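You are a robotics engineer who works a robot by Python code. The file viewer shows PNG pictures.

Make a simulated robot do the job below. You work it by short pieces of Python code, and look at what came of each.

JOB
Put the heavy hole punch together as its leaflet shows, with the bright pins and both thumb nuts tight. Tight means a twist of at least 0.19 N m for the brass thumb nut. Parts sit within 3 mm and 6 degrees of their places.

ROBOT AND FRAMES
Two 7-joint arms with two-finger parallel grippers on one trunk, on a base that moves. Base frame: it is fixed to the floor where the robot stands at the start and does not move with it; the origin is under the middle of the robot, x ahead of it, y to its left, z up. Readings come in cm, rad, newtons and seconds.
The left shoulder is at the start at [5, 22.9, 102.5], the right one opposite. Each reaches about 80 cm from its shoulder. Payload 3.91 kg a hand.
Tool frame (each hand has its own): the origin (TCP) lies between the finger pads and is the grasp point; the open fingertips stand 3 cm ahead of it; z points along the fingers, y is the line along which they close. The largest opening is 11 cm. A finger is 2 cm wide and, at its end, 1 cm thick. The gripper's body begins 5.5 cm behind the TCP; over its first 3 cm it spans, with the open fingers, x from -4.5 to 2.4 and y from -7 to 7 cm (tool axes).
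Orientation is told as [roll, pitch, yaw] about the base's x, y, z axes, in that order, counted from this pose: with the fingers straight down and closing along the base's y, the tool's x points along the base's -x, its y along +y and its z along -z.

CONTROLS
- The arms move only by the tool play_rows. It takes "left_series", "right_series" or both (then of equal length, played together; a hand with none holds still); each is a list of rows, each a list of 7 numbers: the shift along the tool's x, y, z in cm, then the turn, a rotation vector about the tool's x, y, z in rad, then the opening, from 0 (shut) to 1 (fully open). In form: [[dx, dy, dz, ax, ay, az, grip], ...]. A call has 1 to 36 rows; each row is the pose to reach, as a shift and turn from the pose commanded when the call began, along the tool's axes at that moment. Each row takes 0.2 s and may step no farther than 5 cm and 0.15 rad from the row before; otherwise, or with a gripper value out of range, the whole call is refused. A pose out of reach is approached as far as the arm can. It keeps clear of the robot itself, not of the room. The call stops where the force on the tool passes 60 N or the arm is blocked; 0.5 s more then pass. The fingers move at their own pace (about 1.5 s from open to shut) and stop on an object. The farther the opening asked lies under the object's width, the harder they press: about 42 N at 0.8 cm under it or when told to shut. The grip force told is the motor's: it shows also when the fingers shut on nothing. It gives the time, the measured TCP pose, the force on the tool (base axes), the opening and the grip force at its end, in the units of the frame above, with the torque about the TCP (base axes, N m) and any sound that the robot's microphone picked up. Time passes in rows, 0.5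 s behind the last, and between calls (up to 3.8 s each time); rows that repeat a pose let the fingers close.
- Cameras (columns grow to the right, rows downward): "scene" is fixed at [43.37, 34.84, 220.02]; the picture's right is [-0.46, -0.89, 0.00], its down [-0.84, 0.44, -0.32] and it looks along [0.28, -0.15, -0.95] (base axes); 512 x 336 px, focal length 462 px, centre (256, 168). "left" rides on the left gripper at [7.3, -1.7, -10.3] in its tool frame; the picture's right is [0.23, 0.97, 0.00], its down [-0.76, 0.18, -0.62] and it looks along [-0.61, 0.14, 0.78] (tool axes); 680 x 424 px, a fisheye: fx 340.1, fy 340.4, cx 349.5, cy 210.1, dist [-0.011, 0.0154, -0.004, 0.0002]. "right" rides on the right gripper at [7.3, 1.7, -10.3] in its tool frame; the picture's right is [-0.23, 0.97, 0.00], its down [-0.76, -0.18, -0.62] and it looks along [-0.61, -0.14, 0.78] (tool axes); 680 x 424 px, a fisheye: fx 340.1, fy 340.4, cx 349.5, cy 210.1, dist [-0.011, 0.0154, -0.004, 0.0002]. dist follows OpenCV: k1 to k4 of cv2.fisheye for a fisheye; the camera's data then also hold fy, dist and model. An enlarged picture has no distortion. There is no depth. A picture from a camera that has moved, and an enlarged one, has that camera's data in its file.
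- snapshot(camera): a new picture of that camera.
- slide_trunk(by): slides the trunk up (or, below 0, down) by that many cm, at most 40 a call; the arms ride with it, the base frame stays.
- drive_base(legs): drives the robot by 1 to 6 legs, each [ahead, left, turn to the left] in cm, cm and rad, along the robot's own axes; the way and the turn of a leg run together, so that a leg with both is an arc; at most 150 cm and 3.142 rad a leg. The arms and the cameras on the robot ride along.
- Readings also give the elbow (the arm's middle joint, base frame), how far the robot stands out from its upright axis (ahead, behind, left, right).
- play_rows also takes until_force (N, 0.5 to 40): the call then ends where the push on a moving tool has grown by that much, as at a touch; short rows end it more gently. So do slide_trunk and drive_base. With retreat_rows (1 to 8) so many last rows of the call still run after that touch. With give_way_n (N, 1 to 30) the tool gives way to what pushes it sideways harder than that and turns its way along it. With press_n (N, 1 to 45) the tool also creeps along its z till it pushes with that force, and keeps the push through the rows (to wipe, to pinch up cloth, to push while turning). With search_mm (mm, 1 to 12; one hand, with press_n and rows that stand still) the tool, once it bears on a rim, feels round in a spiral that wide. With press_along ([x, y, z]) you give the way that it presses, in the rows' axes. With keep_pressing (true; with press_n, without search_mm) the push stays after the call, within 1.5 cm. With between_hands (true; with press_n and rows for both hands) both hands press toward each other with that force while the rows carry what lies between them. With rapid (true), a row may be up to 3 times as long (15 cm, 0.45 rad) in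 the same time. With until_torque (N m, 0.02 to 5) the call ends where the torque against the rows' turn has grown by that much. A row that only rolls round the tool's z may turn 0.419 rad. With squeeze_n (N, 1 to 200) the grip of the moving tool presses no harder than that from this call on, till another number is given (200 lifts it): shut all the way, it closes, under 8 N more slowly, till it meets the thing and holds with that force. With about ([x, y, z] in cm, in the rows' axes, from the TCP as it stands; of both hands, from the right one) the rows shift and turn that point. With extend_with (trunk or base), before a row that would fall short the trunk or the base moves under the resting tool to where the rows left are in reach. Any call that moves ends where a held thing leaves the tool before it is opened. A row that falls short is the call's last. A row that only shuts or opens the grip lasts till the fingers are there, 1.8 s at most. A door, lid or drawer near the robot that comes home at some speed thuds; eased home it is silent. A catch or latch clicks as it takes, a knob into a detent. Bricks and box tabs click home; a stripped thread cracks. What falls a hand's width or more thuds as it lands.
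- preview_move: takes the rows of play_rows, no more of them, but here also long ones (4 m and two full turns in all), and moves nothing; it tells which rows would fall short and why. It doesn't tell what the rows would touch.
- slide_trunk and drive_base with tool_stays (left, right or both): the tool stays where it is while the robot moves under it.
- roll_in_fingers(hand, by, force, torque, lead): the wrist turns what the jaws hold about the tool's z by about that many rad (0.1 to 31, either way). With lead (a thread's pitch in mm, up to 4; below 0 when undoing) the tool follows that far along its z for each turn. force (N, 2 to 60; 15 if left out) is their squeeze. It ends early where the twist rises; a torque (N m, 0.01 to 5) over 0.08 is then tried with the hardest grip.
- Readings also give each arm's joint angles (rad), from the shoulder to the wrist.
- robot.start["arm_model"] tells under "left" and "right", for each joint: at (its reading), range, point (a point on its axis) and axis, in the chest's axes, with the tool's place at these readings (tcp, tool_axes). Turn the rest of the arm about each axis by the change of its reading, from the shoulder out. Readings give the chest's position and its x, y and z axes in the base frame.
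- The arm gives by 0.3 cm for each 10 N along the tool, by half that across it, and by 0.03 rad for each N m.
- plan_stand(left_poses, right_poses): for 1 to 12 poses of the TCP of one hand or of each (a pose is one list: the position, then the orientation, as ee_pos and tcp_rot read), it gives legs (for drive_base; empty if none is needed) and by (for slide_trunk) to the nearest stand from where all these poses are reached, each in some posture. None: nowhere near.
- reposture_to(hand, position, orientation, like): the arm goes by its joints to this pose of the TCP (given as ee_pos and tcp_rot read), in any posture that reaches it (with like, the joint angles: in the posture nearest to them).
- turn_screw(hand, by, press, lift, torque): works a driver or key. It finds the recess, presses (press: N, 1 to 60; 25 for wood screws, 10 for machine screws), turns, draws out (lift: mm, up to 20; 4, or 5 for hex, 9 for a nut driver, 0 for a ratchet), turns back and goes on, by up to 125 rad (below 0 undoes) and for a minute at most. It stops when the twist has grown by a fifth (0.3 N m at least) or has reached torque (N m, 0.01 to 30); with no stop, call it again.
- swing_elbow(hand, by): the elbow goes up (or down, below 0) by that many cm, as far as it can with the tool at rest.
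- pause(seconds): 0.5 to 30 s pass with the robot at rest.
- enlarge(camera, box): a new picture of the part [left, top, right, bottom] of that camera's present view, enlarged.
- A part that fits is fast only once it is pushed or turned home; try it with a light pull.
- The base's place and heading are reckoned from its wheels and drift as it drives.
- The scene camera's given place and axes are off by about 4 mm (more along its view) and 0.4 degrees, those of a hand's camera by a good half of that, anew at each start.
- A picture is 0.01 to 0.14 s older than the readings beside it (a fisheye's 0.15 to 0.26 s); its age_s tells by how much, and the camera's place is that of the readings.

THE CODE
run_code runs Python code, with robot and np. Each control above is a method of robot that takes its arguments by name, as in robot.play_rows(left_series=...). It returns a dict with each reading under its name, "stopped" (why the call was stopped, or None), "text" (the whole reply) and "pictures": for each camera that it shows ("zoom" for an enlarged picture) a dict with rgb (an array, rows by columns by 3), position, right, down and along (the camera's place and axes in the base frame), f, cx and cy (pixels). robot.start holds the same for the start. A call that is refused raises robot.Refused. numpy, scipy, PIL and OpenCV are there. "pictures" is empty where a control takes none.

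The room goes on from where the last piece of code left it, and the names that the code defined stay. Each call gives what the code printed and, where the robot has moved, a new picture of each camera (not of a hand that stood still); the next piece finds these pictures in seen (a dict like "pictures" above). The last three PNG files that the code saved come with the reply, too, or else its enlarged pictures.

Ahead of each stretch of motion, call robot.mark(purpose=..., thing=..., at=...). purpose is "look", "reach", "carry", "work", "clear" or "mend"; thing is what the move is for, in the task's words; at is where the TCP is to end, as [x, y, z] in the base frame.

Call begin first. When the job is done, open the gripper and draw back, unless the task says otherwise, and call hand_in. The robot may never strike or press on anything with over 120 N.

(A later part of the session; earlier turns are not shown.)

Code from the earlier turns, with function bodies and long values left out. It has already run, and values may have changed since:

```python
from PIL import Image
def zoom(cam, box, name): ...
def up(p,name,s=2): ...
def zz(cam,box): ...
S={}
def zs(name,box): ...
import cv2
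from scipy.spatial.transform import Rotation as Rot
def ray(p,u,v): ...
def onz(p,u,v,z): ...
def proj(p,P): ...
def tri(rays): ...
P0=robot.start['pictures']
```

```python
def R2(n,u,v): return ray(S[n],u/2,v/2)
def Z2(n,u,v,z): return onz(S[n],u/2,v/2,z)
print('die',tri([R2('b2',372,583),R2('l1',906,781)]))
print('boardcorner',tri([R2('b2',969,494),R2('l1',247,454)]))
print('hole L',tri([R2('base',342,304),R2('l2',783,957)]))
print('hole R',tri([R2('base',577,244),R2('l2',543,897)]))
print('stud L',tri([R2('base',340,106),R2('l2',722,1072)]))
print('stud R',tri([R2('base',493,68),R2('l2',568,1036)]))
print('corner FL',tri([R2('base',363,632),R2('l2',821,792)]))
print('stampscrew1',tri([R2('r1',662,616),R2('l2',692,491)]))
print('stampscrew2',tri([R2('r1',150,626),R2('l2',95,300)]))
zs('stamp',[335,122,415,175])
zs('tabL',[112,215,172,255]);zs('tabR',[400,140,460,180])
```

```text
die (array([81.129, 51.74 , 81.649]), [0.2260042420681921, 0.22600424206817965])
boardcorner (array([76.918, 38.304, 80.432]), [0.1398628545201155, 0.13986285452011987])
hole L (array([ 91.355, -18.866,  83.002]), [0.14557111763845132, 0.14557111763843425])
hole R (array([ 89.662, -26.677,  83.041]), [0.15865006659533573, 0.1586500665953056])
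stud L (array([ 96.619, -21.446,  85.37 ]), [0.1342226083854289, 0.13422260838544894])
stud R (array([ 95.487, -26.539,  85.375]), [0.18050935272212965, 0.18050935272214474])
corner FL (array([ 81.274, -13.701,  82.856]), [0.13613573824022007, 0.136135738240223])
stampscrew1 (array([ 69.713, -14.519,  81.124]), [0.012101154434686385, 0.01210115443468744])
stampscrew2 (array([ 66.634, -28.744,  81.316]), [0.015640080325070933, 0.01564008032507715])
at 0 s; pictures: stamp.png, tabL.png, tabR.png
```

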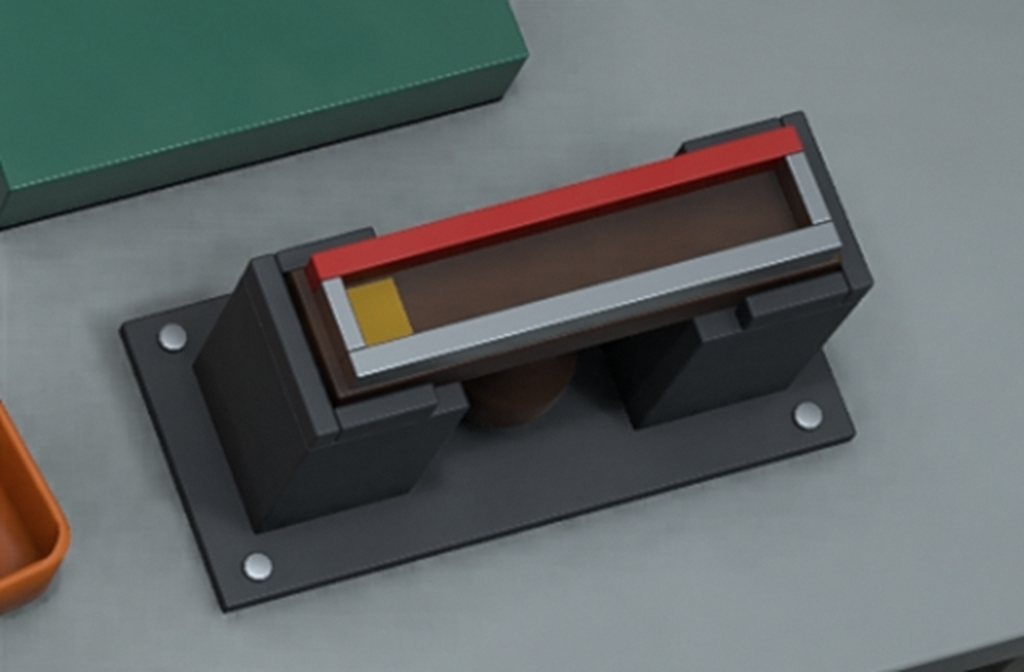

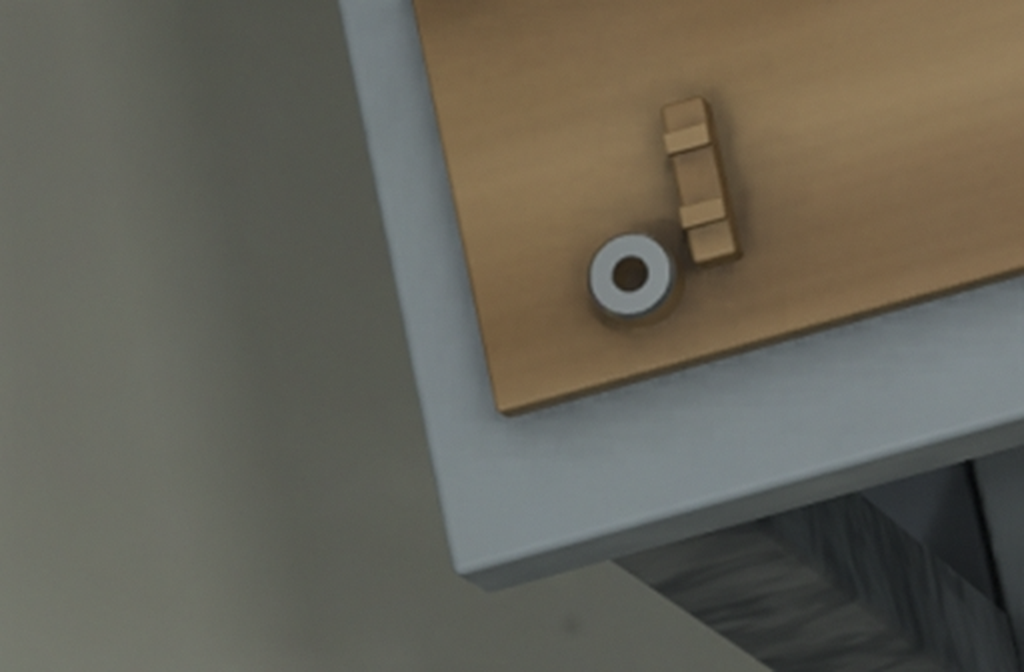

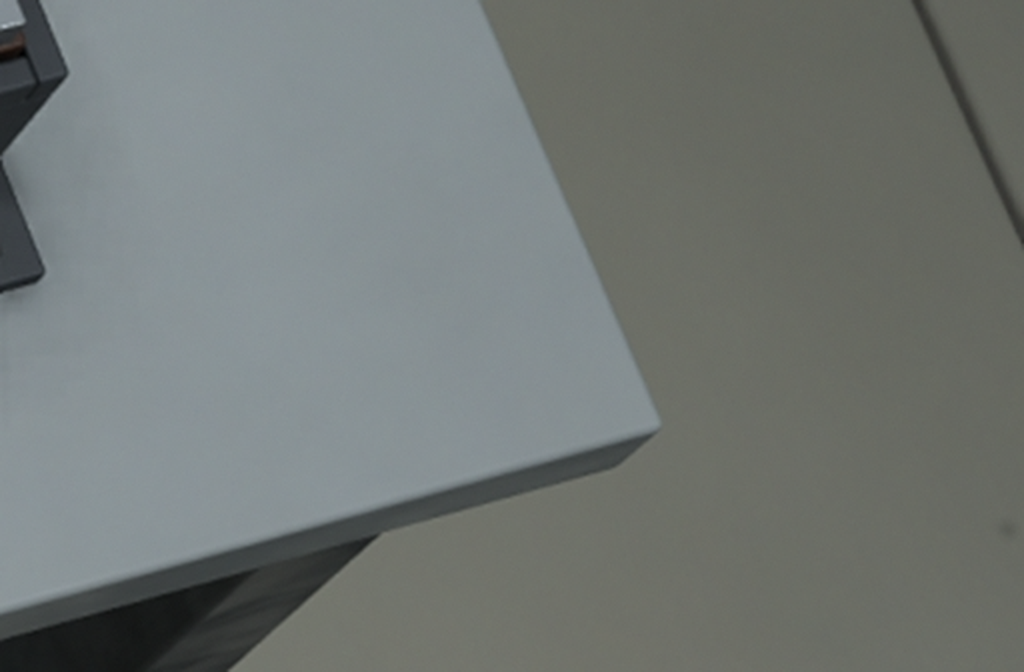

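```python
print('tabL',tri([R2('tabL',457,571),R2('l1',1213,638)]))
print('screw1',tri([R2('r1',662,616),R2('l2',692,491),R2('stamp',258,566)]))
print('screw2',tri([R2('r1',150,626),R2('l2',95,300),R2('stamp',807,414)]))
ZT=80.0
cL=Z2('tabL',457,571,ZT); cR=Z2('tabR',661,425,ZT)
print(cL,cR,np.linalg.norm(cL-cR))
ey=(cL-cR)/np.linalg.norm(cL-cR); ex=np.array([ey[1],-ey[0],0]); TH=np.arctan2(ex[1],ex[0]); O=(cL+cR)/2; O[2]=0
print('table yaw',TH,O)
def T(P): q=np.array(P)-O; return np.array([q@ex,q@ey,P[2]])
def W(a,b,z): return O+a*ex+b*ey+np.array([0,0,z])
sc=P0['scene']
print('back right',T(onz(sc,375,20,ZT)))
items={
'baseBL':('base',181,114,83),'baseBR':('base',582,14,83),'baseFR':('base',779,523,83),'baseFL':('base',363,632,83),
'baseFLb':('base',349,664,80),'baseFRb':('base',757,559,80),'baseBLb':('base',168,157,80),
'holeL':('base',342,304,83),'holeR':('base',577,244,83),'studL':('base',330,143,83),'studR':('base',481,105,83),
'slotR1':('base',643,172,83),'slotR2':('base',683,275,83),
'levEyeL':('lever',244,140,81.5),'levEyeR':('lever',488,70,81.5),'levHL':('lever',388,613,81),'levHR':('lever',686,526,81),'levBarL':('lever',337,326,81.3),'levBarR':('lever',541,267,81.3),
'headBL':('head',247,168,81.2),'headBR':('head',752,136,81.2),'headFL':('head',272,499,82),'headFR':('head',792,465,82),'headFLb':('head',274,543,80.3),
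'headhL':('head',389,238,81.2),'headhR':('head',625,223,81.2),'headpL':('head',342,437,82),'headpR':('head',714,413,82),
'drTip1':('drawer',188,222,81),'drTip2':('drawer',161,346,81),'drF1':('drawer',753,283,81.8),'drF2':('drawer',718,458,81.8),'drK':('drawer',786,387,81.6),
'pin1':('b1',191,213,85),'pin2':('b1',391,162,85),'pinRust':('b1',591,111,85),'die1':('b1',327,371,81.6),'nut1':('b1',239,552,81.8),'axle1':('b1',490,468,81),
'axle2':('b2',616,186,81),'nut2':('b2',764,154,81.8),'spr1':('b2',366,207,83),'spr2':('b2',221,318,83),'die2':('b2',372,583,81.6),'rest1':('b2',424,510,81.3),'rest2':('b2',754,421,81.3),
'stampTop1':('stamp',252,260,88),'stampTop2':('stamp',802,112,88),'stampTop3':('stamp',873,283,88),'stampB1':('stamp',194,368,80.5),'stampB2':('stamp',258,532,80.5),'stampB3':('stamp',787,388,80.5)}
M={}
for k,(n,u,v,z) in items.items():
    M[k]=Z2(n,u,v,z); print(k,M[k],T(M[k]))
for k,(u,v,z) in {'cardBL':(294.5,85,80),'cardBR':(362,69,80),'cardBack':(285.5,57.8,80),'leafBR':(241,107,80),'leafBL':(117,139,80),'tray':(319,161,82)}.items(): print(k,T(onz(sc,u,v,z)))
for z in (90,95,100,105): print(z,'cardTL',T(onz(sc,290.5,41,z)),'cardTR',T(onz(sc,363,25,z)),'leafTR',T(onz(sc,225,21,z)),'leafTL',T(onz(sc,81,56,z)))
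print('robot',T([0,0,0]))
```

```text
tabL (array([78.048, 56.911, 79.806]), [0.2897056497885952, 0.28970564978858987])
screw1 (array([ 70.083, -14.687,  80.835]), [0.12499401986905309, 0.22661665140772044, 0.22068950939774792])
screw2 (array([ 67.076, -29.094,  80.935]), [0.14973137821498309, 0.267619084569556, 0.26808544701099496])
[78.176 56.65  80.   ] [ 58.446 -39.052  80.   ] 97.71511458544737
table yaw -0.20331258331779375 [68.311  8.799  0.   ]
back right [ 57.186 -48.468  80.   ]
baseBL [ 99.789 -17.578  83.   ] [ 36.156 -19.478  83.   ]
baseBR [ 96.894 -31.119  83.   ] [ 36.054 -33.324  83.   ]
baseFR [ 78.453 -27.14   83.   ] [ 17.189 -33.151  83.   ]
baseFL [ 81.33  -13.554  83.   ] [ 17.264 -19.264  83.   ]
baseFLb [ 81.415 -13.652  80.   ] [ 17.368 -19.343  80.   ]
baseFRb [ 78.477 -27.192  80.   ] [ 17.223 -33.197  80.   ]
baseBLb [ 99.835 -17.543  80.   ] [ 36.193 -19.435  80.   ]
holeL [ 91.453 -18.757  83.   ] [ 28.229 -22.316  83.   ]
holeR [ 89.792 -26.587  83.   ] [ 28.183 -30.32   83.   ]
studL [ 96.629 -21.356  83.   ] [ 33.824 -23.816  83.   ]
studR [ 95.548 -26.437  83.   ] [ 33.791 -29.011  83.   ]
slotR1 [ 91.021 -29.847  83.   ] [ 30.046 -33.264  83.   ]
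slotR2 [ 87.264 -29.04   83.   ] [ 26.203 -33.233  83.   ]
levEyeL [102.792  -3.934  81.5  ] [36.342 -5.508 81.5  ]
levEyeR [101.403 -11.881  81.5  ] [ 36.586 -13.573  81.5  ]
levHL [86.979 -0.397 81.   ] [20.141 -5.237 81.   ]
levHR [85.279 -9.833 81.   ] [ 20.38  -14.822  81.   ]
levBarL [95.944 -3.513 81.3  ] [29.55  -6.479 81.3  ]
levBarR [ 94.782 -10.081  81.3  ] [ 29.738 -13.146  81.3  ]
headBL [119.734  -0.874  81.2  ] [52.317  0.909 81.2  ]
headBR [115.322 -11.086  81.2  ] [50.058 -9.983 81.2  ]
headFL [111.832   2.545  82.   ] [43.888  2.663 82.   ]
headFR [107.399  -7.746  82.   ] [41.623 -8.312 82.   ]
headFLb [111.703   2.598  80.3  ] [43.75   2.688 80.3  ]
headhL [116.746  -2.834  81.2  ] [49.786 -1.613 81.2  ]
headhR [114.691  -7.587  81.2  ] [48.734 -6.684 81.2  ]
headpL [112.469   0.525  82.   ] [44.919  0.813 82.   ]
headpR [109.283  -6.855  82.   ] [43.289 -7.059 82.   ]
drTip1 [100.484  15.475  81.   ] [30.163 13.035 81.   ]
drTip2 [98.086 17.335 81.   ] [27.438 14.372 81.   ]
drF1 [93.062  5.135 81.8  ] [24.981  1.409 81.8  ]
drF2 [89.746  7.761 81.8  ] [21.204  3.311 81.8  ]
drK [90.605  5.607 81.6  ] [22.48   1.375 81.6  ]
pin1 [109.017  45.303  85.   ] [32.497 43.971 85.   ]
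pin2 [107.993  40.418  85.   ] [32.48 38.98 85.  ]
pinRust [106.963  35.505  85.   ] [32.464 33.96  85.   ]
die1 [105.184  44.188  81.6  ] [28.968 42.106 81.6  ]
nut1 [101.714  47.957  81.8  ] [24.808 45.096 81.8  ]
axle1 [101.205  41.635  81.   ] [25.586 38.802 81.   ]
axle2 [87.618 42.529 81.   ] [12.099 36.934 81.   ]
nut2 [86.442 38.992 81.8  ] [11.661 33.232 81.8  ]
spr1 [89.264 47.92  83.   ] [12.623 42.546 83.   ]
spr2 [88.358 52.043 83.   ] [10.903 46.401 83.   ]
die2 [81.256 51.55  81.6  ] [ 4.046 44.484 81.6  ]
rest1 [82.377 49.797 81.3  ] [ 5.498 42.993 81.3  ]
rest2 [80.716 41.95  81.3  ] [ 5.456 34.973 81.3  ]
stampTop1 [ 75.677 -16.08   88.   ] [ 12.238 -22.879  88.   ]
stampTop2 [ 72.795 -30.021  88.   ] [ 12.23  -37.115  88.   ]
stampTop3 [ 68.23  -29.091  88.   ] [  7.571 -37.126  88.   ]
stampB1 [ 75.669 -16.126  80.5  ] [ 12.24  -22.926  80.5  ]
stampB2 [ 71.145 -15.27   80.5  ] [  7.635 -23.001  80.5  ]
stampB3 [ 68.247 -29.208  80.5  ] [  7.612 -37.237  80.5  ]
cardBL [ 40.16  -12.975  80.   ]
cardBR [ 39.708 -37.17   80.   ]
cardBack [ 51.124 -13.129  80.   ]
leafBR [37.174  6.694 80.   ]
leafBL [37.122 48.672 80.   ]
tray [ 11.282 -11.91   82.   ]
90 cardTL [ 50.917 -14.139  90.   ] cardTR [ 50.232 -39.038  90.   ] leafTR [64.219  4.502 90.   ] leafTL [64.029 52.6   90.   ]
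95 cardTL [ 47.817 -12.808  95.   ] cardTR [ 47.159 -36.749  95.   ] leafTR [60.608  5.116 95.   ] leafTL [60.425 51.364 95.   ]
100 cardTL [ 44.718 -11.477 100.   ] cardTR [ 44.086 -34.461 100.   ] leafTR [ 56.997   5.73  100.   ] leafTL [ 56.821  50.129 100.   ]
105 cardTL [ 41.618 -10.147 105.   ] cardTR [ 41.012 -32.173 105.   ] leafTR [ 53.386   6.344 105.   ] leafTL [ 53.217  48.893 105.   ]
robot [-65.127 -22.411   0.   ]
at 0 s; pictures: none, as the robot has not moved
```

```python
def pose(a,b,z,yaw=0,pitch=0,roll=0): return list(W(a,b,z))+[roll,pitch,TH+yaw]
for name,kw in {
 'head R':dict(right_poses=[pose(47,-3.7,83.3,np.pi/2-0.2)]),
 'head R2':dict(right_poses=[pose(47,-3.7,83.3,-np.pi/2-0.2)]),
 'head L':dict(left_poses=[pose(47,-3.7,83.3,-np.pi/2-0.2)]),
 'drawer':dict(right_poses=[pose(22.5,1.4,83.5,-0.4),pose(28,-48,84.5),pose(28,-35,84.5)]),
 'pin L':dict(left_poses=[pose(32.5,44,87),pose(28.2,-30.3,90)]),
 }.items():
    r=robot.plan_stand(**kw); print(name,r['text'])
print('door',T(onz(sc,112,162,0)),T(onz(sc,0,198,0)))
print('leg foot L',T(onz(sc,181,268,0)),'leg foot R',T(onz(sc,371,214,0)))
L=P0['left'];Rr=P0['right']
print('shelf corner R',tri([ray(L,104,34),ray(Rr,273,111)]), T(tri([ray(L,104,34),ray(Rr,273,111)])[0]))
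print('shelf corner L',T(tri([ray(L,394,136),ray(Rr,578,117)])[0]))
print('foot R',T(tri([ray(L,158,16),ray(Rr,288,77)])[0]),'foot L',T(tri([ray(L,387,98),ray(Rr,532,83)])[0]))
up(zz('scene',[130,180,420,336]),'a.png')
up(zz('scene',[140,155,185,205]),'b.png')
up(zz('scene',[120,105,160,131]),'c.png')
```

```text
head R legs: [[37.5, 7.5, 0.0], [0.0, 0.0, 1.047]]
by: 0.0
head R2 legs: [[37.5, 7.5, 0.0], [0.0, 0.0, 1.047]]
by: 0.0
head L legs: [[37.5, 7.5, 0.0], [0.0, 0.0, -1.571]]
by: 0.0
drawer legs: [[37.5, 7.5, 0.0], [0.0, 0.0, 0.262]]
by: 0.0
pin L legs: [[37.5, 15.0, 0.0], [0.0, 0.0, -1.047]]
by: 0.0
door [63.642 69.481  0.   ] [ 60.159 125.798   0.   ]
leg foot L [ 2.823 47.758  0.   ] leg foot R [  2.777 -46.882   0.   ]
shelf corner R (array([ 60.644, -35.627,  36.054]), [0.01147159268406628, 0.0114715926840861]) [  1.461 -45.059  36.054]
shelf corner L [ 0.698 44.029 37.082]
foot R [  2.832 -47.236  -1.465] foot L [ 1.967 46.436  0.638]
at 0 s; pictures: scene, a.png, b.png, c.png
```

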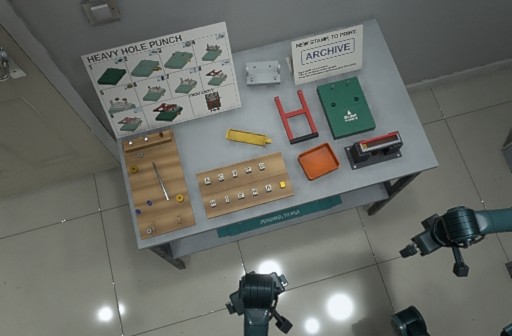

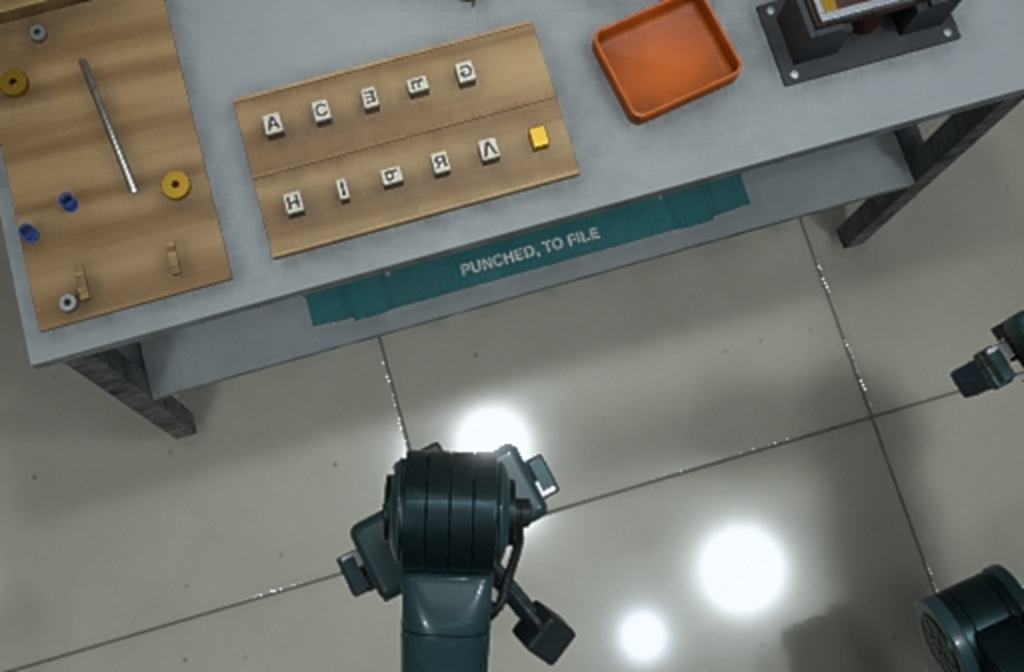

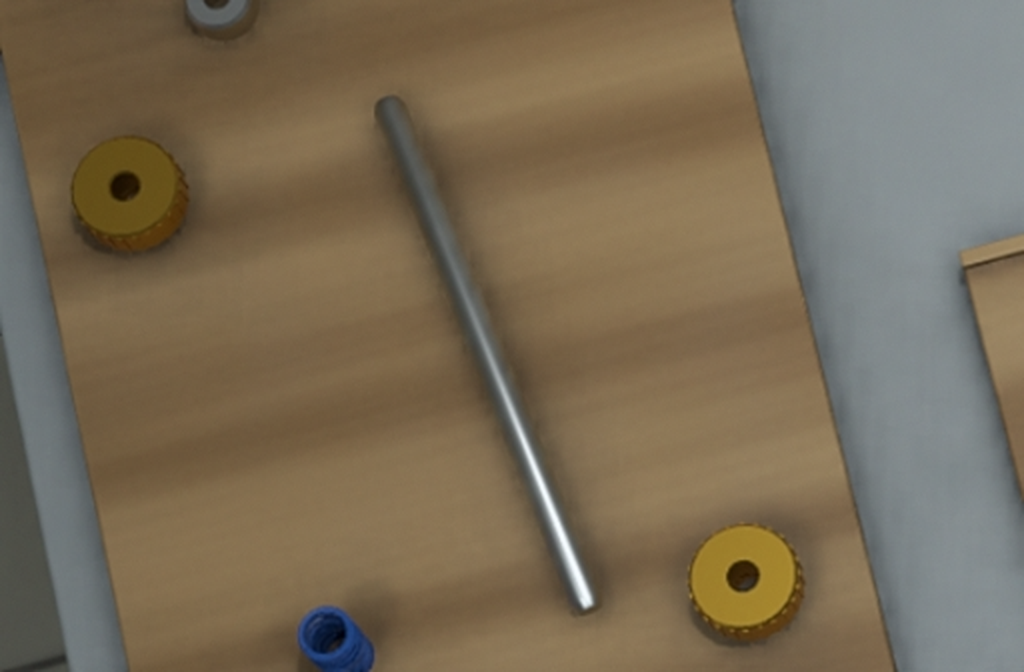

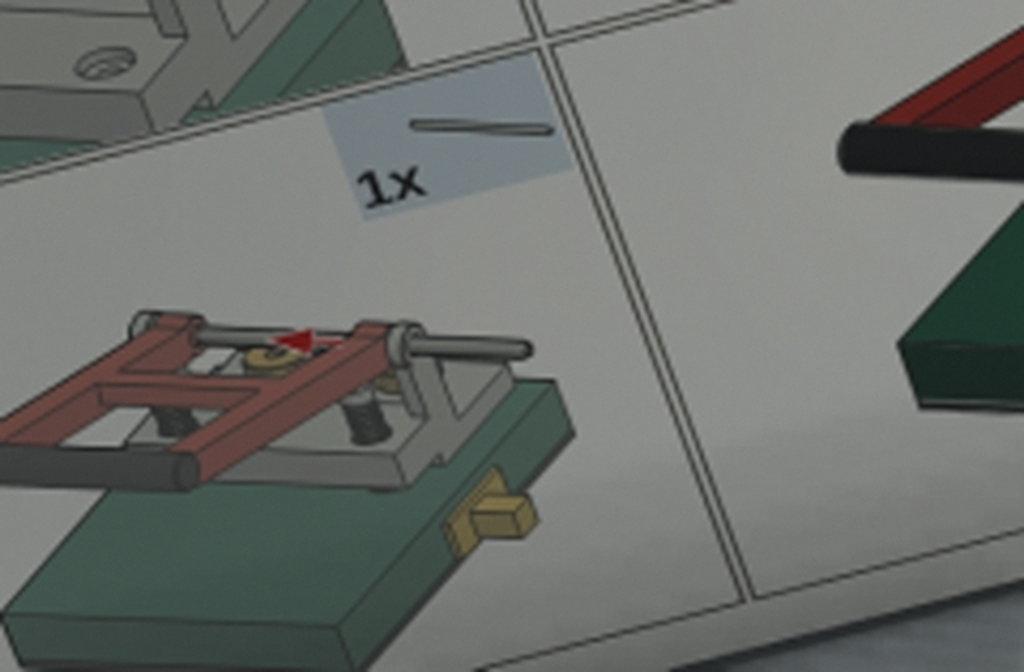

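```python
AM=robot.start['arm_model']
def fk(h,q,full=False):
    m=AM[h]; Tm=np.eye(4); pts=[];axs=[]
    for i in range(7):
        ax=np.array(m['axis'][i]);ax/=np.linalg.norm(ax); pt=np.array(m['point'][i])
        pts.append(Tm[:3,:3]@pt+Tm[:3,3]); axs.append(Tm[:3,:3]@ax)
        Rj=Rot.from_rotvec(ax*(q[i]-m['at'][i])).as_matrix(); A=np.eye(4);A[:3,:3]=Rj;A[:3,3]=pt-Rj@pt
        Tm=Tm@A
    p=Tm[:3,:3]@np.array(m['tcp'])+Tm[:3,3]; Rm=Tm[:3,:3]@np.array(m['tool_axes']).T
    return (p,Rm,np.array(pts),np.array(axs)) if full else (p,Rm)
for q4 in (0.035,0.15,0.3,0.5,0.7,0.9):
    q=np.zeros(7);q[3]=q4;p,Rm,pts,axs=fk('left',q,True);print(q4,np.linalg.norm(pts[5]-pts[1]))
print(fk('left',np.zeros(7),True))
for a in (52,54,56,58,62,66):
    r=robot.plan_stand(left_poses=[pose(a,0,83.3,np.pi/2)]); print(a,r['text'].replace('\n',' '))
for uv in [(95,217),(75,175),(0,295),(125,127),(105,47)]: print(uv,T(onz(Rr,*uv,0)))
for uv in [(612,170),(680,240),(615,150)]: print(uv,T(onz(L,*uv,0)),T(onz(L,*uv,75)))
up(zz('right',[0,0,200,330]),'a.png',1)
up(zz('left',[540,40,680,420]),'b.png',1)
```

```text
0.035 61.06212550761757
0.15 61.12946078123418
0.3 60.913768128219424
0.5 60.094065534527594
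0.7 58.674096542412045
0.9 56.668062022221676
(array([  4.997,  22.906, -80.002]), array([[-1.,  0., -0.],
       [ 0.,  1.,  0.],
       [ 0.,  0., -1.]]), array([[  5.   ,  16.46 ,   0.   ],
       [  5.   ,  22.9  ,   0.   ],
       [  5.   ,  22.897,  -9.303],
       [  6.996,  22.899, -31.003],
       [  4.995,  22.9  , -40.602],
       [  4.998,  22.904, -61.002],
       [  4.998,  22.904, -66.502]]), array([[ 0., -1.,  0.],
       [ 1.,  0., -0.],
       [ 0., -0.,  1.],
       [-0., -1.,  0.],
       [ 0., -0.,  1.],
       [-0., -1., -0.],
       [ 0., -0.,  1.]]))
52 legs: None by: None
54 legs: None by: None
56 legs: None by: None
58 legs: None by: None
62 legs: None by: None
66 legs: None by: None
(95, 217) [  65.517 -171.987    0.   ]
(75, 175) [  36.703 -171.228   -0.   ]
(0, 295) [ 175.927 -422.767    0.   ]
(125, 127) [  14.918 -124.074    0.   ]
(105, 47) [ -22.148 -122.554    0.   ]
(612, 170) [-25.066 168.555   0.   ] [-28.956  73.712  75.   ]
(680, 240) [-24.239 300.368   0.   ] [-28.642 123.762  75.   ]
(615, 150) [-34.065 160.192   0.   ] [-32.373  70.537  75.   ]
at 0 s; pictures: scene, a.png, b.png
```

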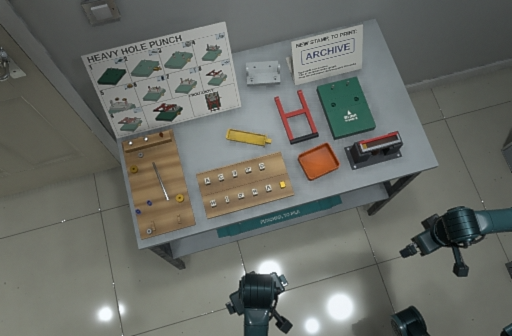

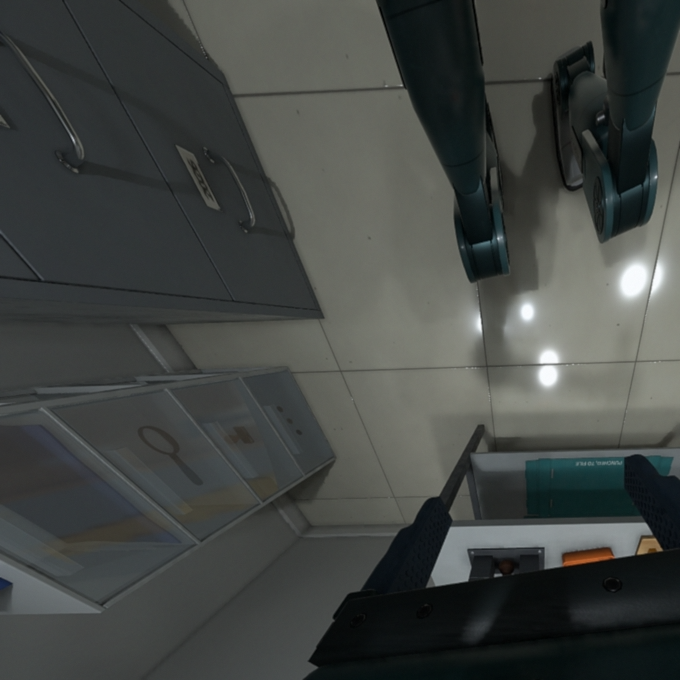

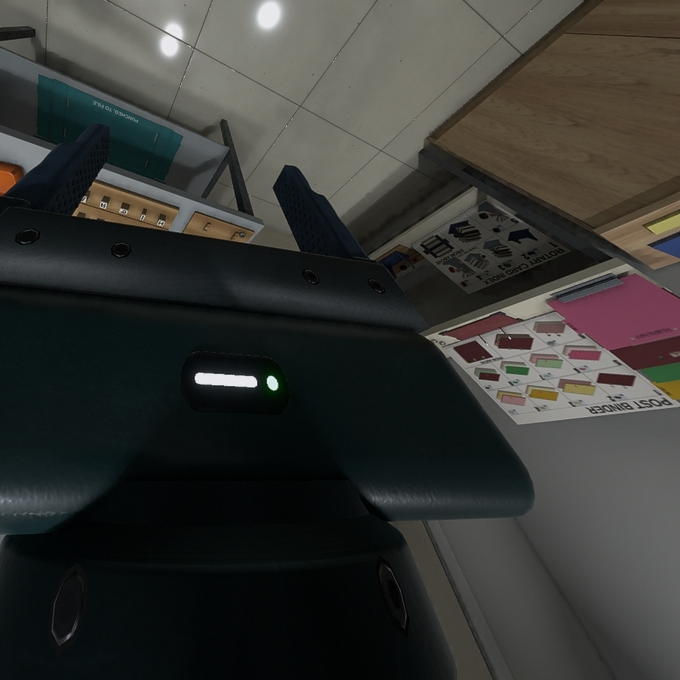

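```python
S['rb']=zz('right',[0,0,680,120]); up(S['rb'],'a.png',2)
S['lb']=zz('left',[0,0,680,120]); up(S['lb'],'b.png',2)
for n in ['rb','lb']: print({k:v for k,v in S[n].items() if k in('f','cx','cy')})
for a in (47,48,49,50,51):
    r=robot.plan_stand(left_poses=[pose(a,-3.7,83.3,np.pi/2)]); print(a,r['text'].replace('\n',' '))
```

```text
{'f': 158.5, 'cx': 339.9, 'cy': 339.9}
{'f': 158.5, 'cx': 339.9, 'cy': 339.9}
47 legs: [[37.5, 7.5, 0.0], [0.0, 0.0, -1.571]] by: 0.0
48 legs: [[37.5, 7.5, 0.0], [0.0, 0.0, -1.571]] by: 0.0
49 legs: [[37.5, 7.5, 0.0], [0.0, 0.0, -1.571]] by: 0.0
50 legs: [[37.5, 7.5, 0.0], [0.0, 0.0, -1.571]] by: 0.0
51 legs: [[37.5, 7.5, 0.0], [0.0, 0.0, -1.571]] by: 0.0
at 0 s; pictures: scene, a.png, b.png
```

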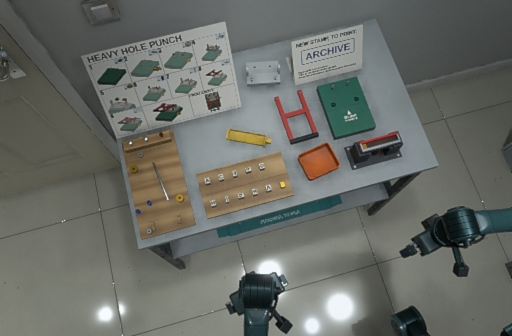

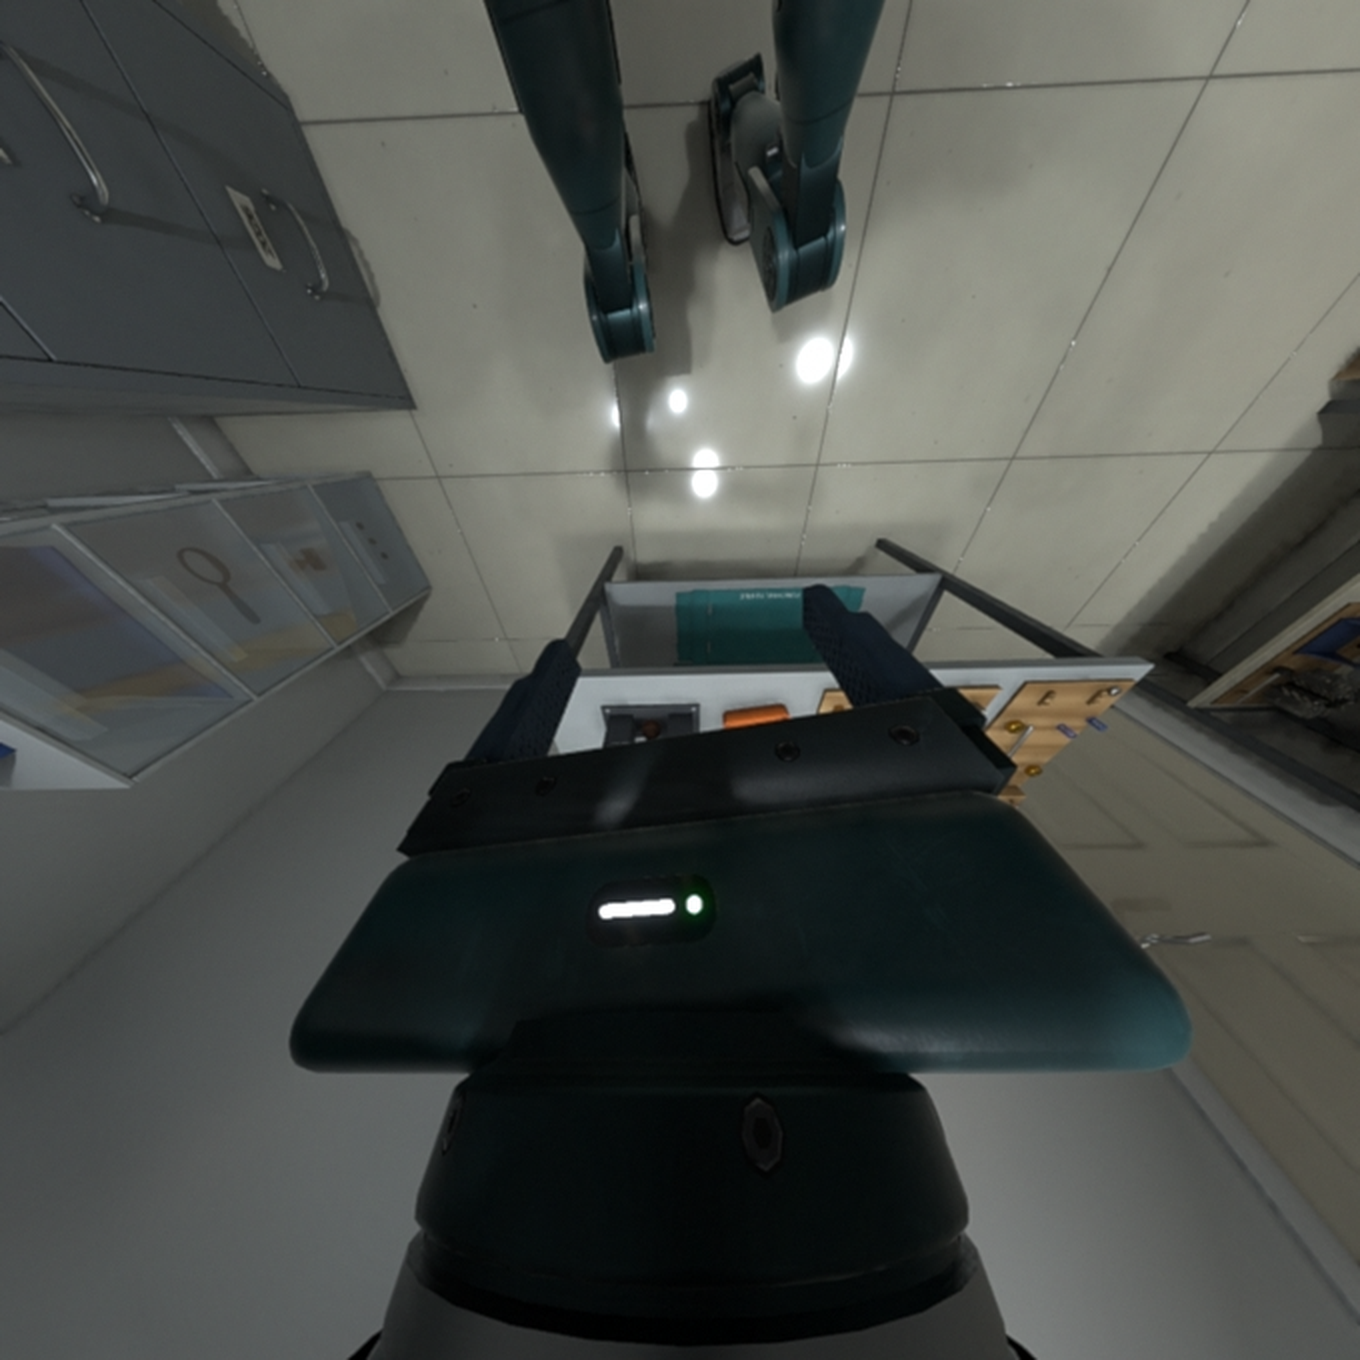

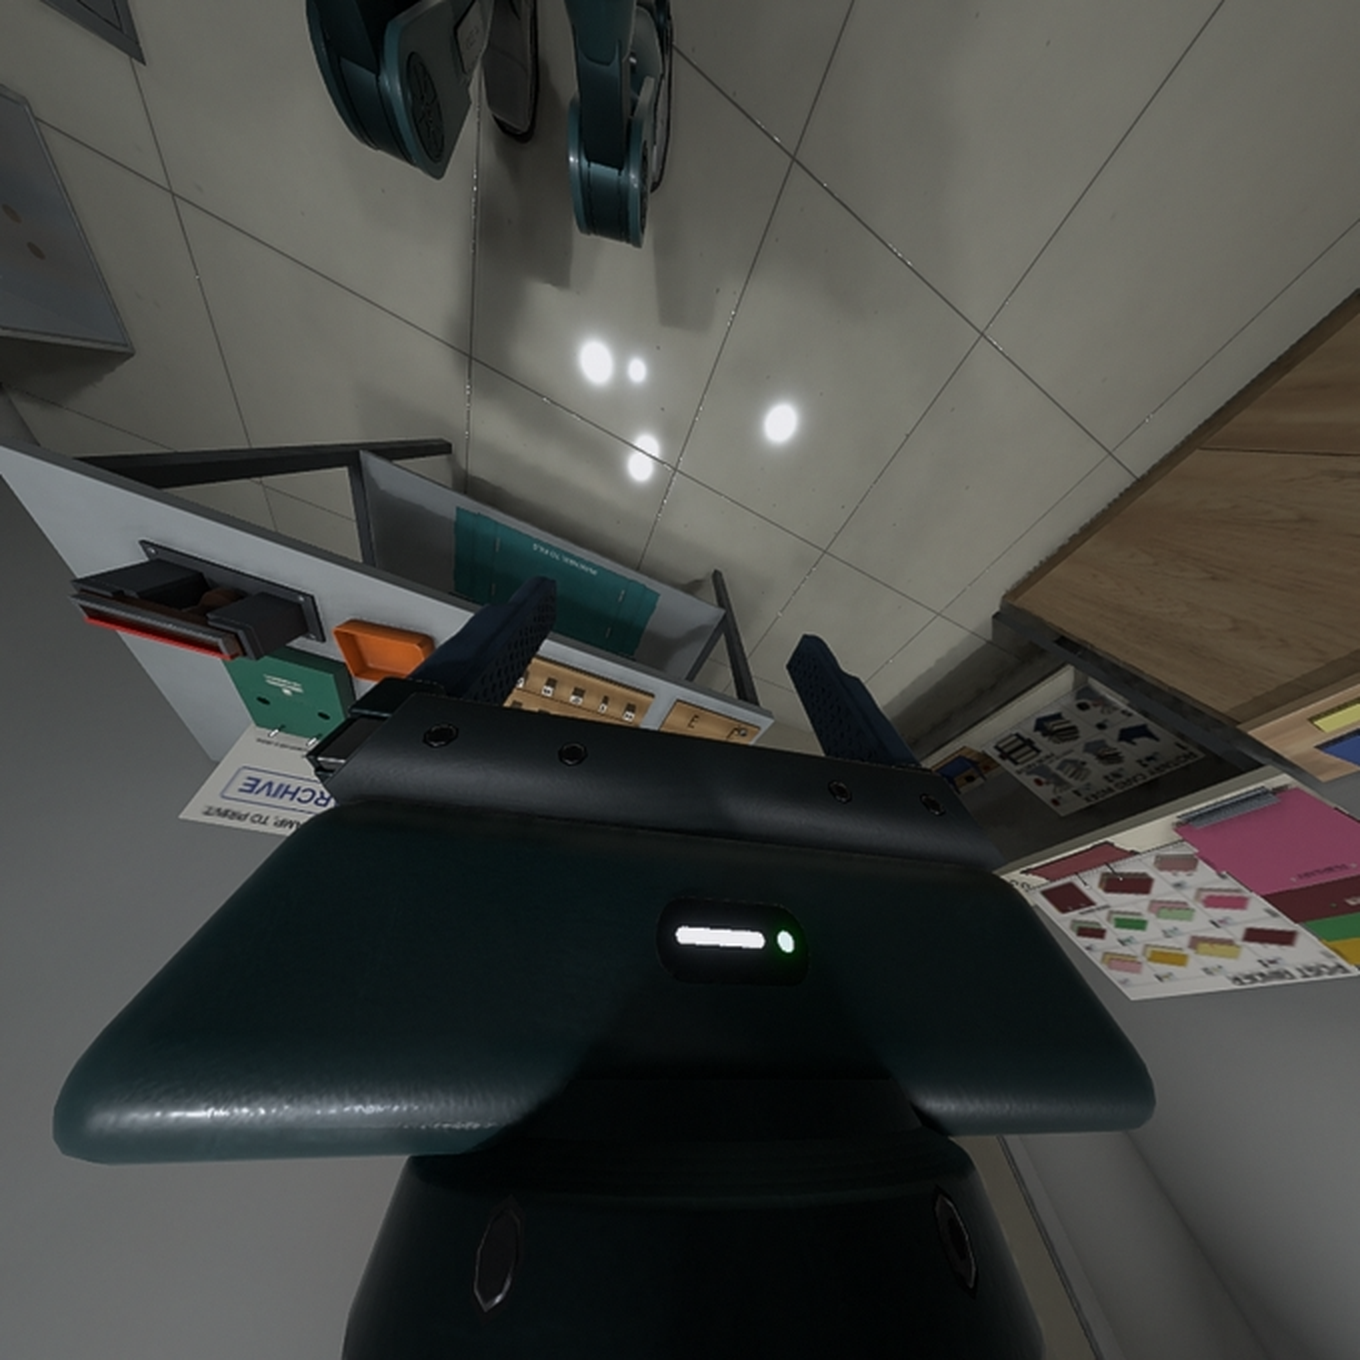

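```python
print('R knee inner',tri([R2('rb',652,350),R2('lb',437,178)]))
print('L knee inner',tri([R2('rb',778,309),R2('lb',581,232)]))
print('L knee outer',tri([R2('rb',833,283),R2('lb',639,247)]))
print('L toe',Z2('rb',737,245,0),'heel',Z2('rb',735,75,0))
print('card TR',T(tri([ray(sc,363,25),R2('lb',179,818)])[0]))
print('cabinet',T(Z2('rb',416,408,0)),T(Z2('rb',300,125,0)))
print('other table corner',T(tri([R2('rb',1335,378),R2('lb',1001,598)])[0]))
from scipy.optimize import least_squares
R0=np.diag([-1.,1,-1])
def RM(rpy): return Rot.from_euler('xyz',rpy).as_matrix()@R0
def RPY(Rm): return Rot.from_matrix(Rm@R0.T).as_euler('xyz')
def Rz(t): return Rot.from_rotvec([0,0,t]).as_matrix()
def camR(az): return RM([0,0,TH+np.radians(az)+np.pi])   # az: azimuth of the tool's x (camera side) in the table frame
def ik(h,p,Rm,q0,w=0.3):
    rg=np.array(AM[h]['range']); q0=np.clip(q0,rg[:,0]+1e-4,rg[:,1]-1e-4)
    def f(q):
        pp,RR=fk(h,q); return np.r_[pp-p,30*Rot.from_matrix(RR@Rm.T).as_rotvec(),w*(q-q0)]
    s=least_squares(f,q0,bounds=(rg[:,0],rg[:,1])); return s.x,np.linalg.norm(s.fun[:6])
def sim(h,stand,q,path):
    a,b,hd,zc=stand; C=W(a,b,zc); Rc=Rz(TH+np.radians(hd))
    for nm,(pa,pb,pz,az) in path:
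        p0,Ra=fk(h,q); p1=Rc.T@(W(pa,pb,pz)-C); Rb=Rc.T@camR(az); rv=Rot.from_matrix(Rb@Ra.T).as_rotvec()
        for t in np.linspace(0,1,13)[1:]:
            q,e=ik(h,p0+(p1-p0)*t,Rot.from_rotvec(rv*t).as_matrix()@Ra,q)
        pts=fk(h,q,True)[2]
        print(nm,np.round(q,2),'err %.2f'%e,'elbow',T(C+Rc@pts[3]).round(0),'d %.1f'%np.linalg.norm(pts[5]-pts[1]))
    return q
q=np.array(AM['left']['at'])
q=sim('left',(-28,-6,-60,108),q,[('knob',(22.5,1.4,83.5,-117)),('pre',(28,-47.5,84,-90)),('in',(28,-35,84,-90)),('mid',(30,5,100,-30)),('die1',(29,42,84,0)),('die2',(4,44.5,84,45)),('mid',(30,5,100,-30)),('head',(47,-3.7,83.5,-101)),('stud',(33.8,-29,88,-90))])
```

```text
R knee inner (array([ 21.203, -10.659,  38.586]), [0.18018248266239828, 0.18018248266239947])
L knee inner (array([21.845, 10.8  , 41.423]), [0.12567431115025005, 0.125674311150247])
L knee outer (array([21.069, 19.485, 41.09 ]), [0.060447803026327435, 0.06044780302633638])
L toe [ 4.042 12.047  0.   ] heel [-15.932  14.024   0.   ]
card TR [ 47.377 -36.911  94.646]
cabinet [-37.37  -99.403  -0.   ] [-80.723 -99.155   0.   ]
other table corner [-37.012 157.41   -0.631]
knob [ 2.02  2.26 -2.01  2.3  -1.83  1.69 -0.91] err 0.00 elbow [ 8. 28. 99.] d 28.7
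pre [ 1.62  0.36 -2.02  0.62 -1.18  1.36 -0.32] err 0.01 elbow [ 17. -20. 109.] d 59.3
in [ 1.81  0.84 -2.13  1.38 -1.33  1.24 -0.07] err 0.00 elbow [ 24.  -7. 112.] d 49.6
mid [ 1.76  2.05 -1.3   1.95 -1.49  2.01  0.43] err 0.00 elbow [ 13.  26. 106.] d 37.5
die1 [ 1.83  2.48 -1.58  1.12 -1.81  1.61 -0.31] err 0.00 elbow [  1.  31. 102.] d 53.8
die2 [ 0.7   2.57 -2.57  1.64 -0.06  0.62 -0.47] err 1.82 elbow [  1.  25. 126.] d 44.4
mid [-1.15  2.57 -1.78  1.54  1.21  1.75 -1.63] err 11.52 elbow [ 22.  -9. 119.] d 46.6
head [-0.98  2.45 -0.73  1.16  0.37  0.91 -1.88] err 0.00 elbow [ 22.  -6. 120.] d 53.2
stud [-0.85  2.57  0.08  1.38 -0.55  0.92 -0.58] err 0.00 elbow [ 19.  -9. 124.] d 49.7
at 0 s; pictures: none, as the robot has not moved
```

```python
ST=dict(robot.start)
def upd(r):
    for k,v in r.items():
        if k!='pictures': ST[k]=v
    return r
def cur(h): return np.array(ST[h+'_ee_pos'],float), RM(ST[h+'_tcp_rot'])
def show(h,r=None):
    p,Rm=cur(h); x=Rm[:,0]; z=Rm[:,2]; F=np.array(ST[h+'_ft_force']); Tq=np.array(ST[h+'_wrist_torque'])
    print(h,'T',T(p).round(2),'az %.1f'%np.degrees(np.arctan2(x@ey,x@ex)),'lean',np.degrees([z@ex,z@ey]).round(2),'w',ST[h+'_width'],'gf',ST[h+'_gripper_force'],
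      'F',np.array([F@ex,F@ey,F[2]]).round(1),'Tq',np.array([Tq@ex,Tq@ey,Tq[2]]).round(2),'q',np.round(ST[h+'_joint angles'],2),'elb',T(ST[h+'_elbow']).round(0),'stop:',ST['stopped'])
    if r is not None:
        for ln in r['text'].split('\n'):
            if not ln.startswith(('left_','right_','trunk tr','robot x','stands out','chest ','time_s')): print('   >',ln)
def leg_to(a,b,hd):
    x,y,t=ST['robot x, y, heading']; th=TH+np.radians(hd)-t
    d=Rz(t).T@(W(a,b,0)-np.array([x,y,0]))
    if abs(th)>1e-4:
        V=np.array([[np.sin(th),-(1-np.cos(th))],[1-np.cos(th),np.sin(th)]])/th; d=np.linalg.solve(V,d[:2])
    return [float(d[0]),float(d[1]),float(th)]
def where():
    x,y,t=ST['robot x, y, heading']; print('base',T([x,y,0]),np.degrees(t-TH),'chest',ST['chest position'],'out',ST['stands out'])
def mark(purpose,thing,P): robot.mark(purpose=purpose,thing=thing,at=[float(v) for v in P])
mark('reach','chip drawer',W(22.5,1.4,83.4))
r=upd(robot.slide_trunk(by=12.5)); where()
S['rb']=zz('right',[0,0,680,120]); S['lb']=zz('left',[0,0,680,120])
Image.fromarray(np.hstack([S['rb']['rgb'][:250,200:500],S['lb']['rgb'][:250,100:400]])).resize((1200,500)).save('a.png')
print(leg_to(-26,-27,-30))
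```

```text
base [-65.131 -22.146   0.   ] 11.362474048446078 chest [-0.04, 0.0, 115.05] out [52.6, 29.5, 50.0, 41.9]
[40.26910469588594, 1.580557552721293, -0.7219113589160926]
at 2 s; pictures: scene, right, left, a.png
```

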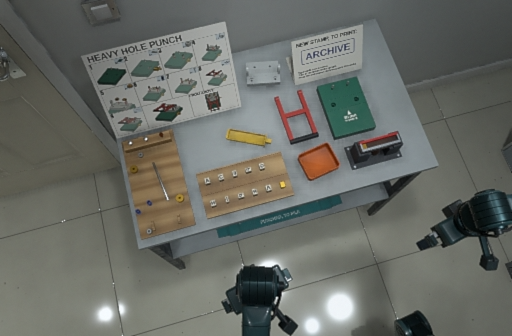

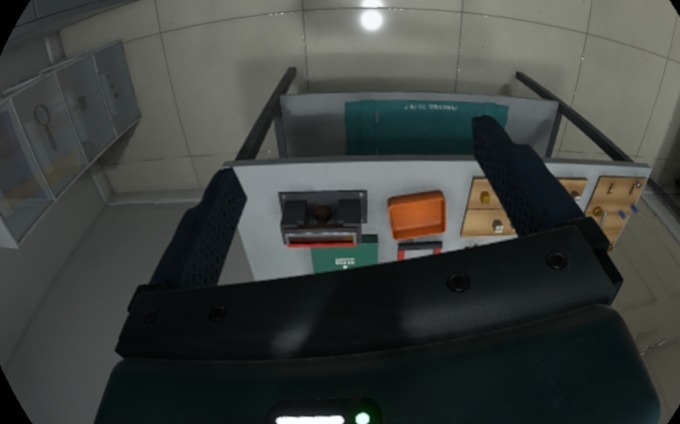

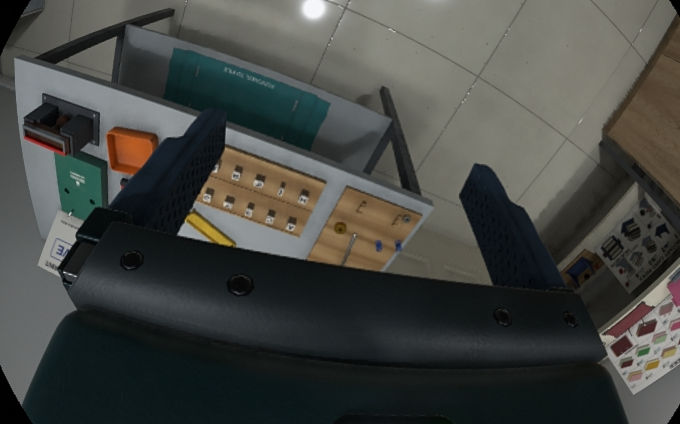

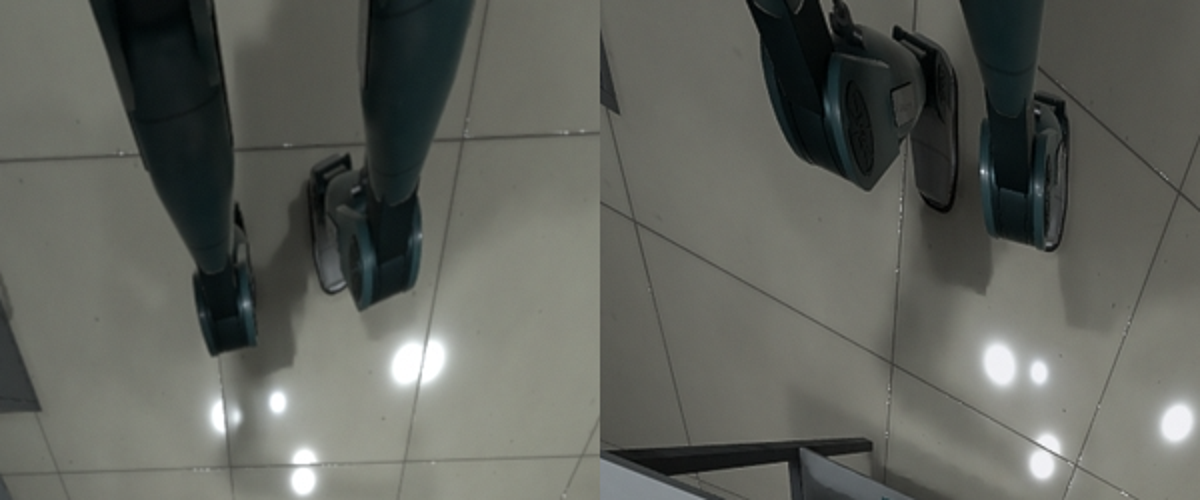

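```python
k,e=tri([R2('rb',413+400,287),R2('lb',1045-600+200,250)]); print(k,e)
ext=(k[0]+1)*np.cos(np.radians(30))+k[1]*np.sin(np.radians(30)); print(ext)
if ext<25.5:
    r=upd(robot.drive_base(legs=[leg_to(-26,-27,-30)])); where(); show('left',r); show('right')
```

```text
[19.323 19.126 45.584] [0.10139240908963805, 0.10139240908963289]
27.163027555116336
at 2 s; pictures: none, as the robot has not moved
```

```python
r=upd(robot.drive_base(legs=[leg_to(-28.5,-28,-30)])); where(); show('left',r); show('right')
```

```text
base [-28.865 -28.382   0.   ] -31.03640279123484 chest [34.28, -12.75, 115.0] out [52.5, 29.5, 50.0, 41.9]
left T [ 28.63 -25.46 123.2 ] az 148.8 lean [-0.05  0.03] w 10.99 gf 0.0 F [-0.5  0.4 -0.1] Tq [-0.04 -0.06  0.01] q [ 2.22  0.8  -1.72  1.26 -1.22  2.01 -2.63] elb [ 14.  -3. 129.] stop: None
right T [  0.34 -57.62 122.03] az 148.7 lean [0.11 0.07] w 11.03 gf 0.0 F [-0.3  0.8 -0.4] Tq [-0.01  0.02 -0.01] q [ 2.    0.47 -1.29  1.58 -1.14  2.01 -1.87] elb [-21. -74. 128.] stop: None
at 5 s; pictures: scene, right, left
```

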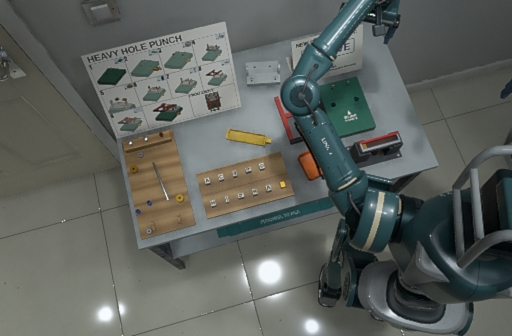

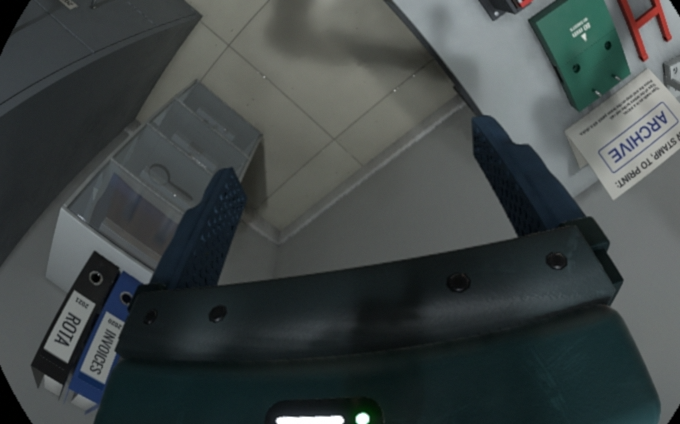

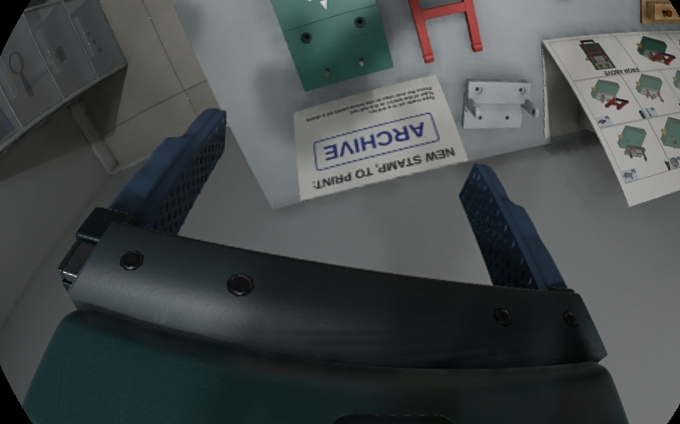

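```python
def zs(name,box,cam='scene',s=2):
    p=zz(cam,box); 
    if cam!='scene': p['tool']=cur(cam); p['cam']=cam
    S[name]=p; up(p,name+'.png',s); return p
zs('A_rbase',[520,0,640,120],'right')
zs('A_lbase',[275,0,400,95],'left')
zs('A_lhead',[405,20,545,135],'left')
```

```text
at 5 s; pictures: A_rbase.png, A_lbase.png, A_lhead.png
```

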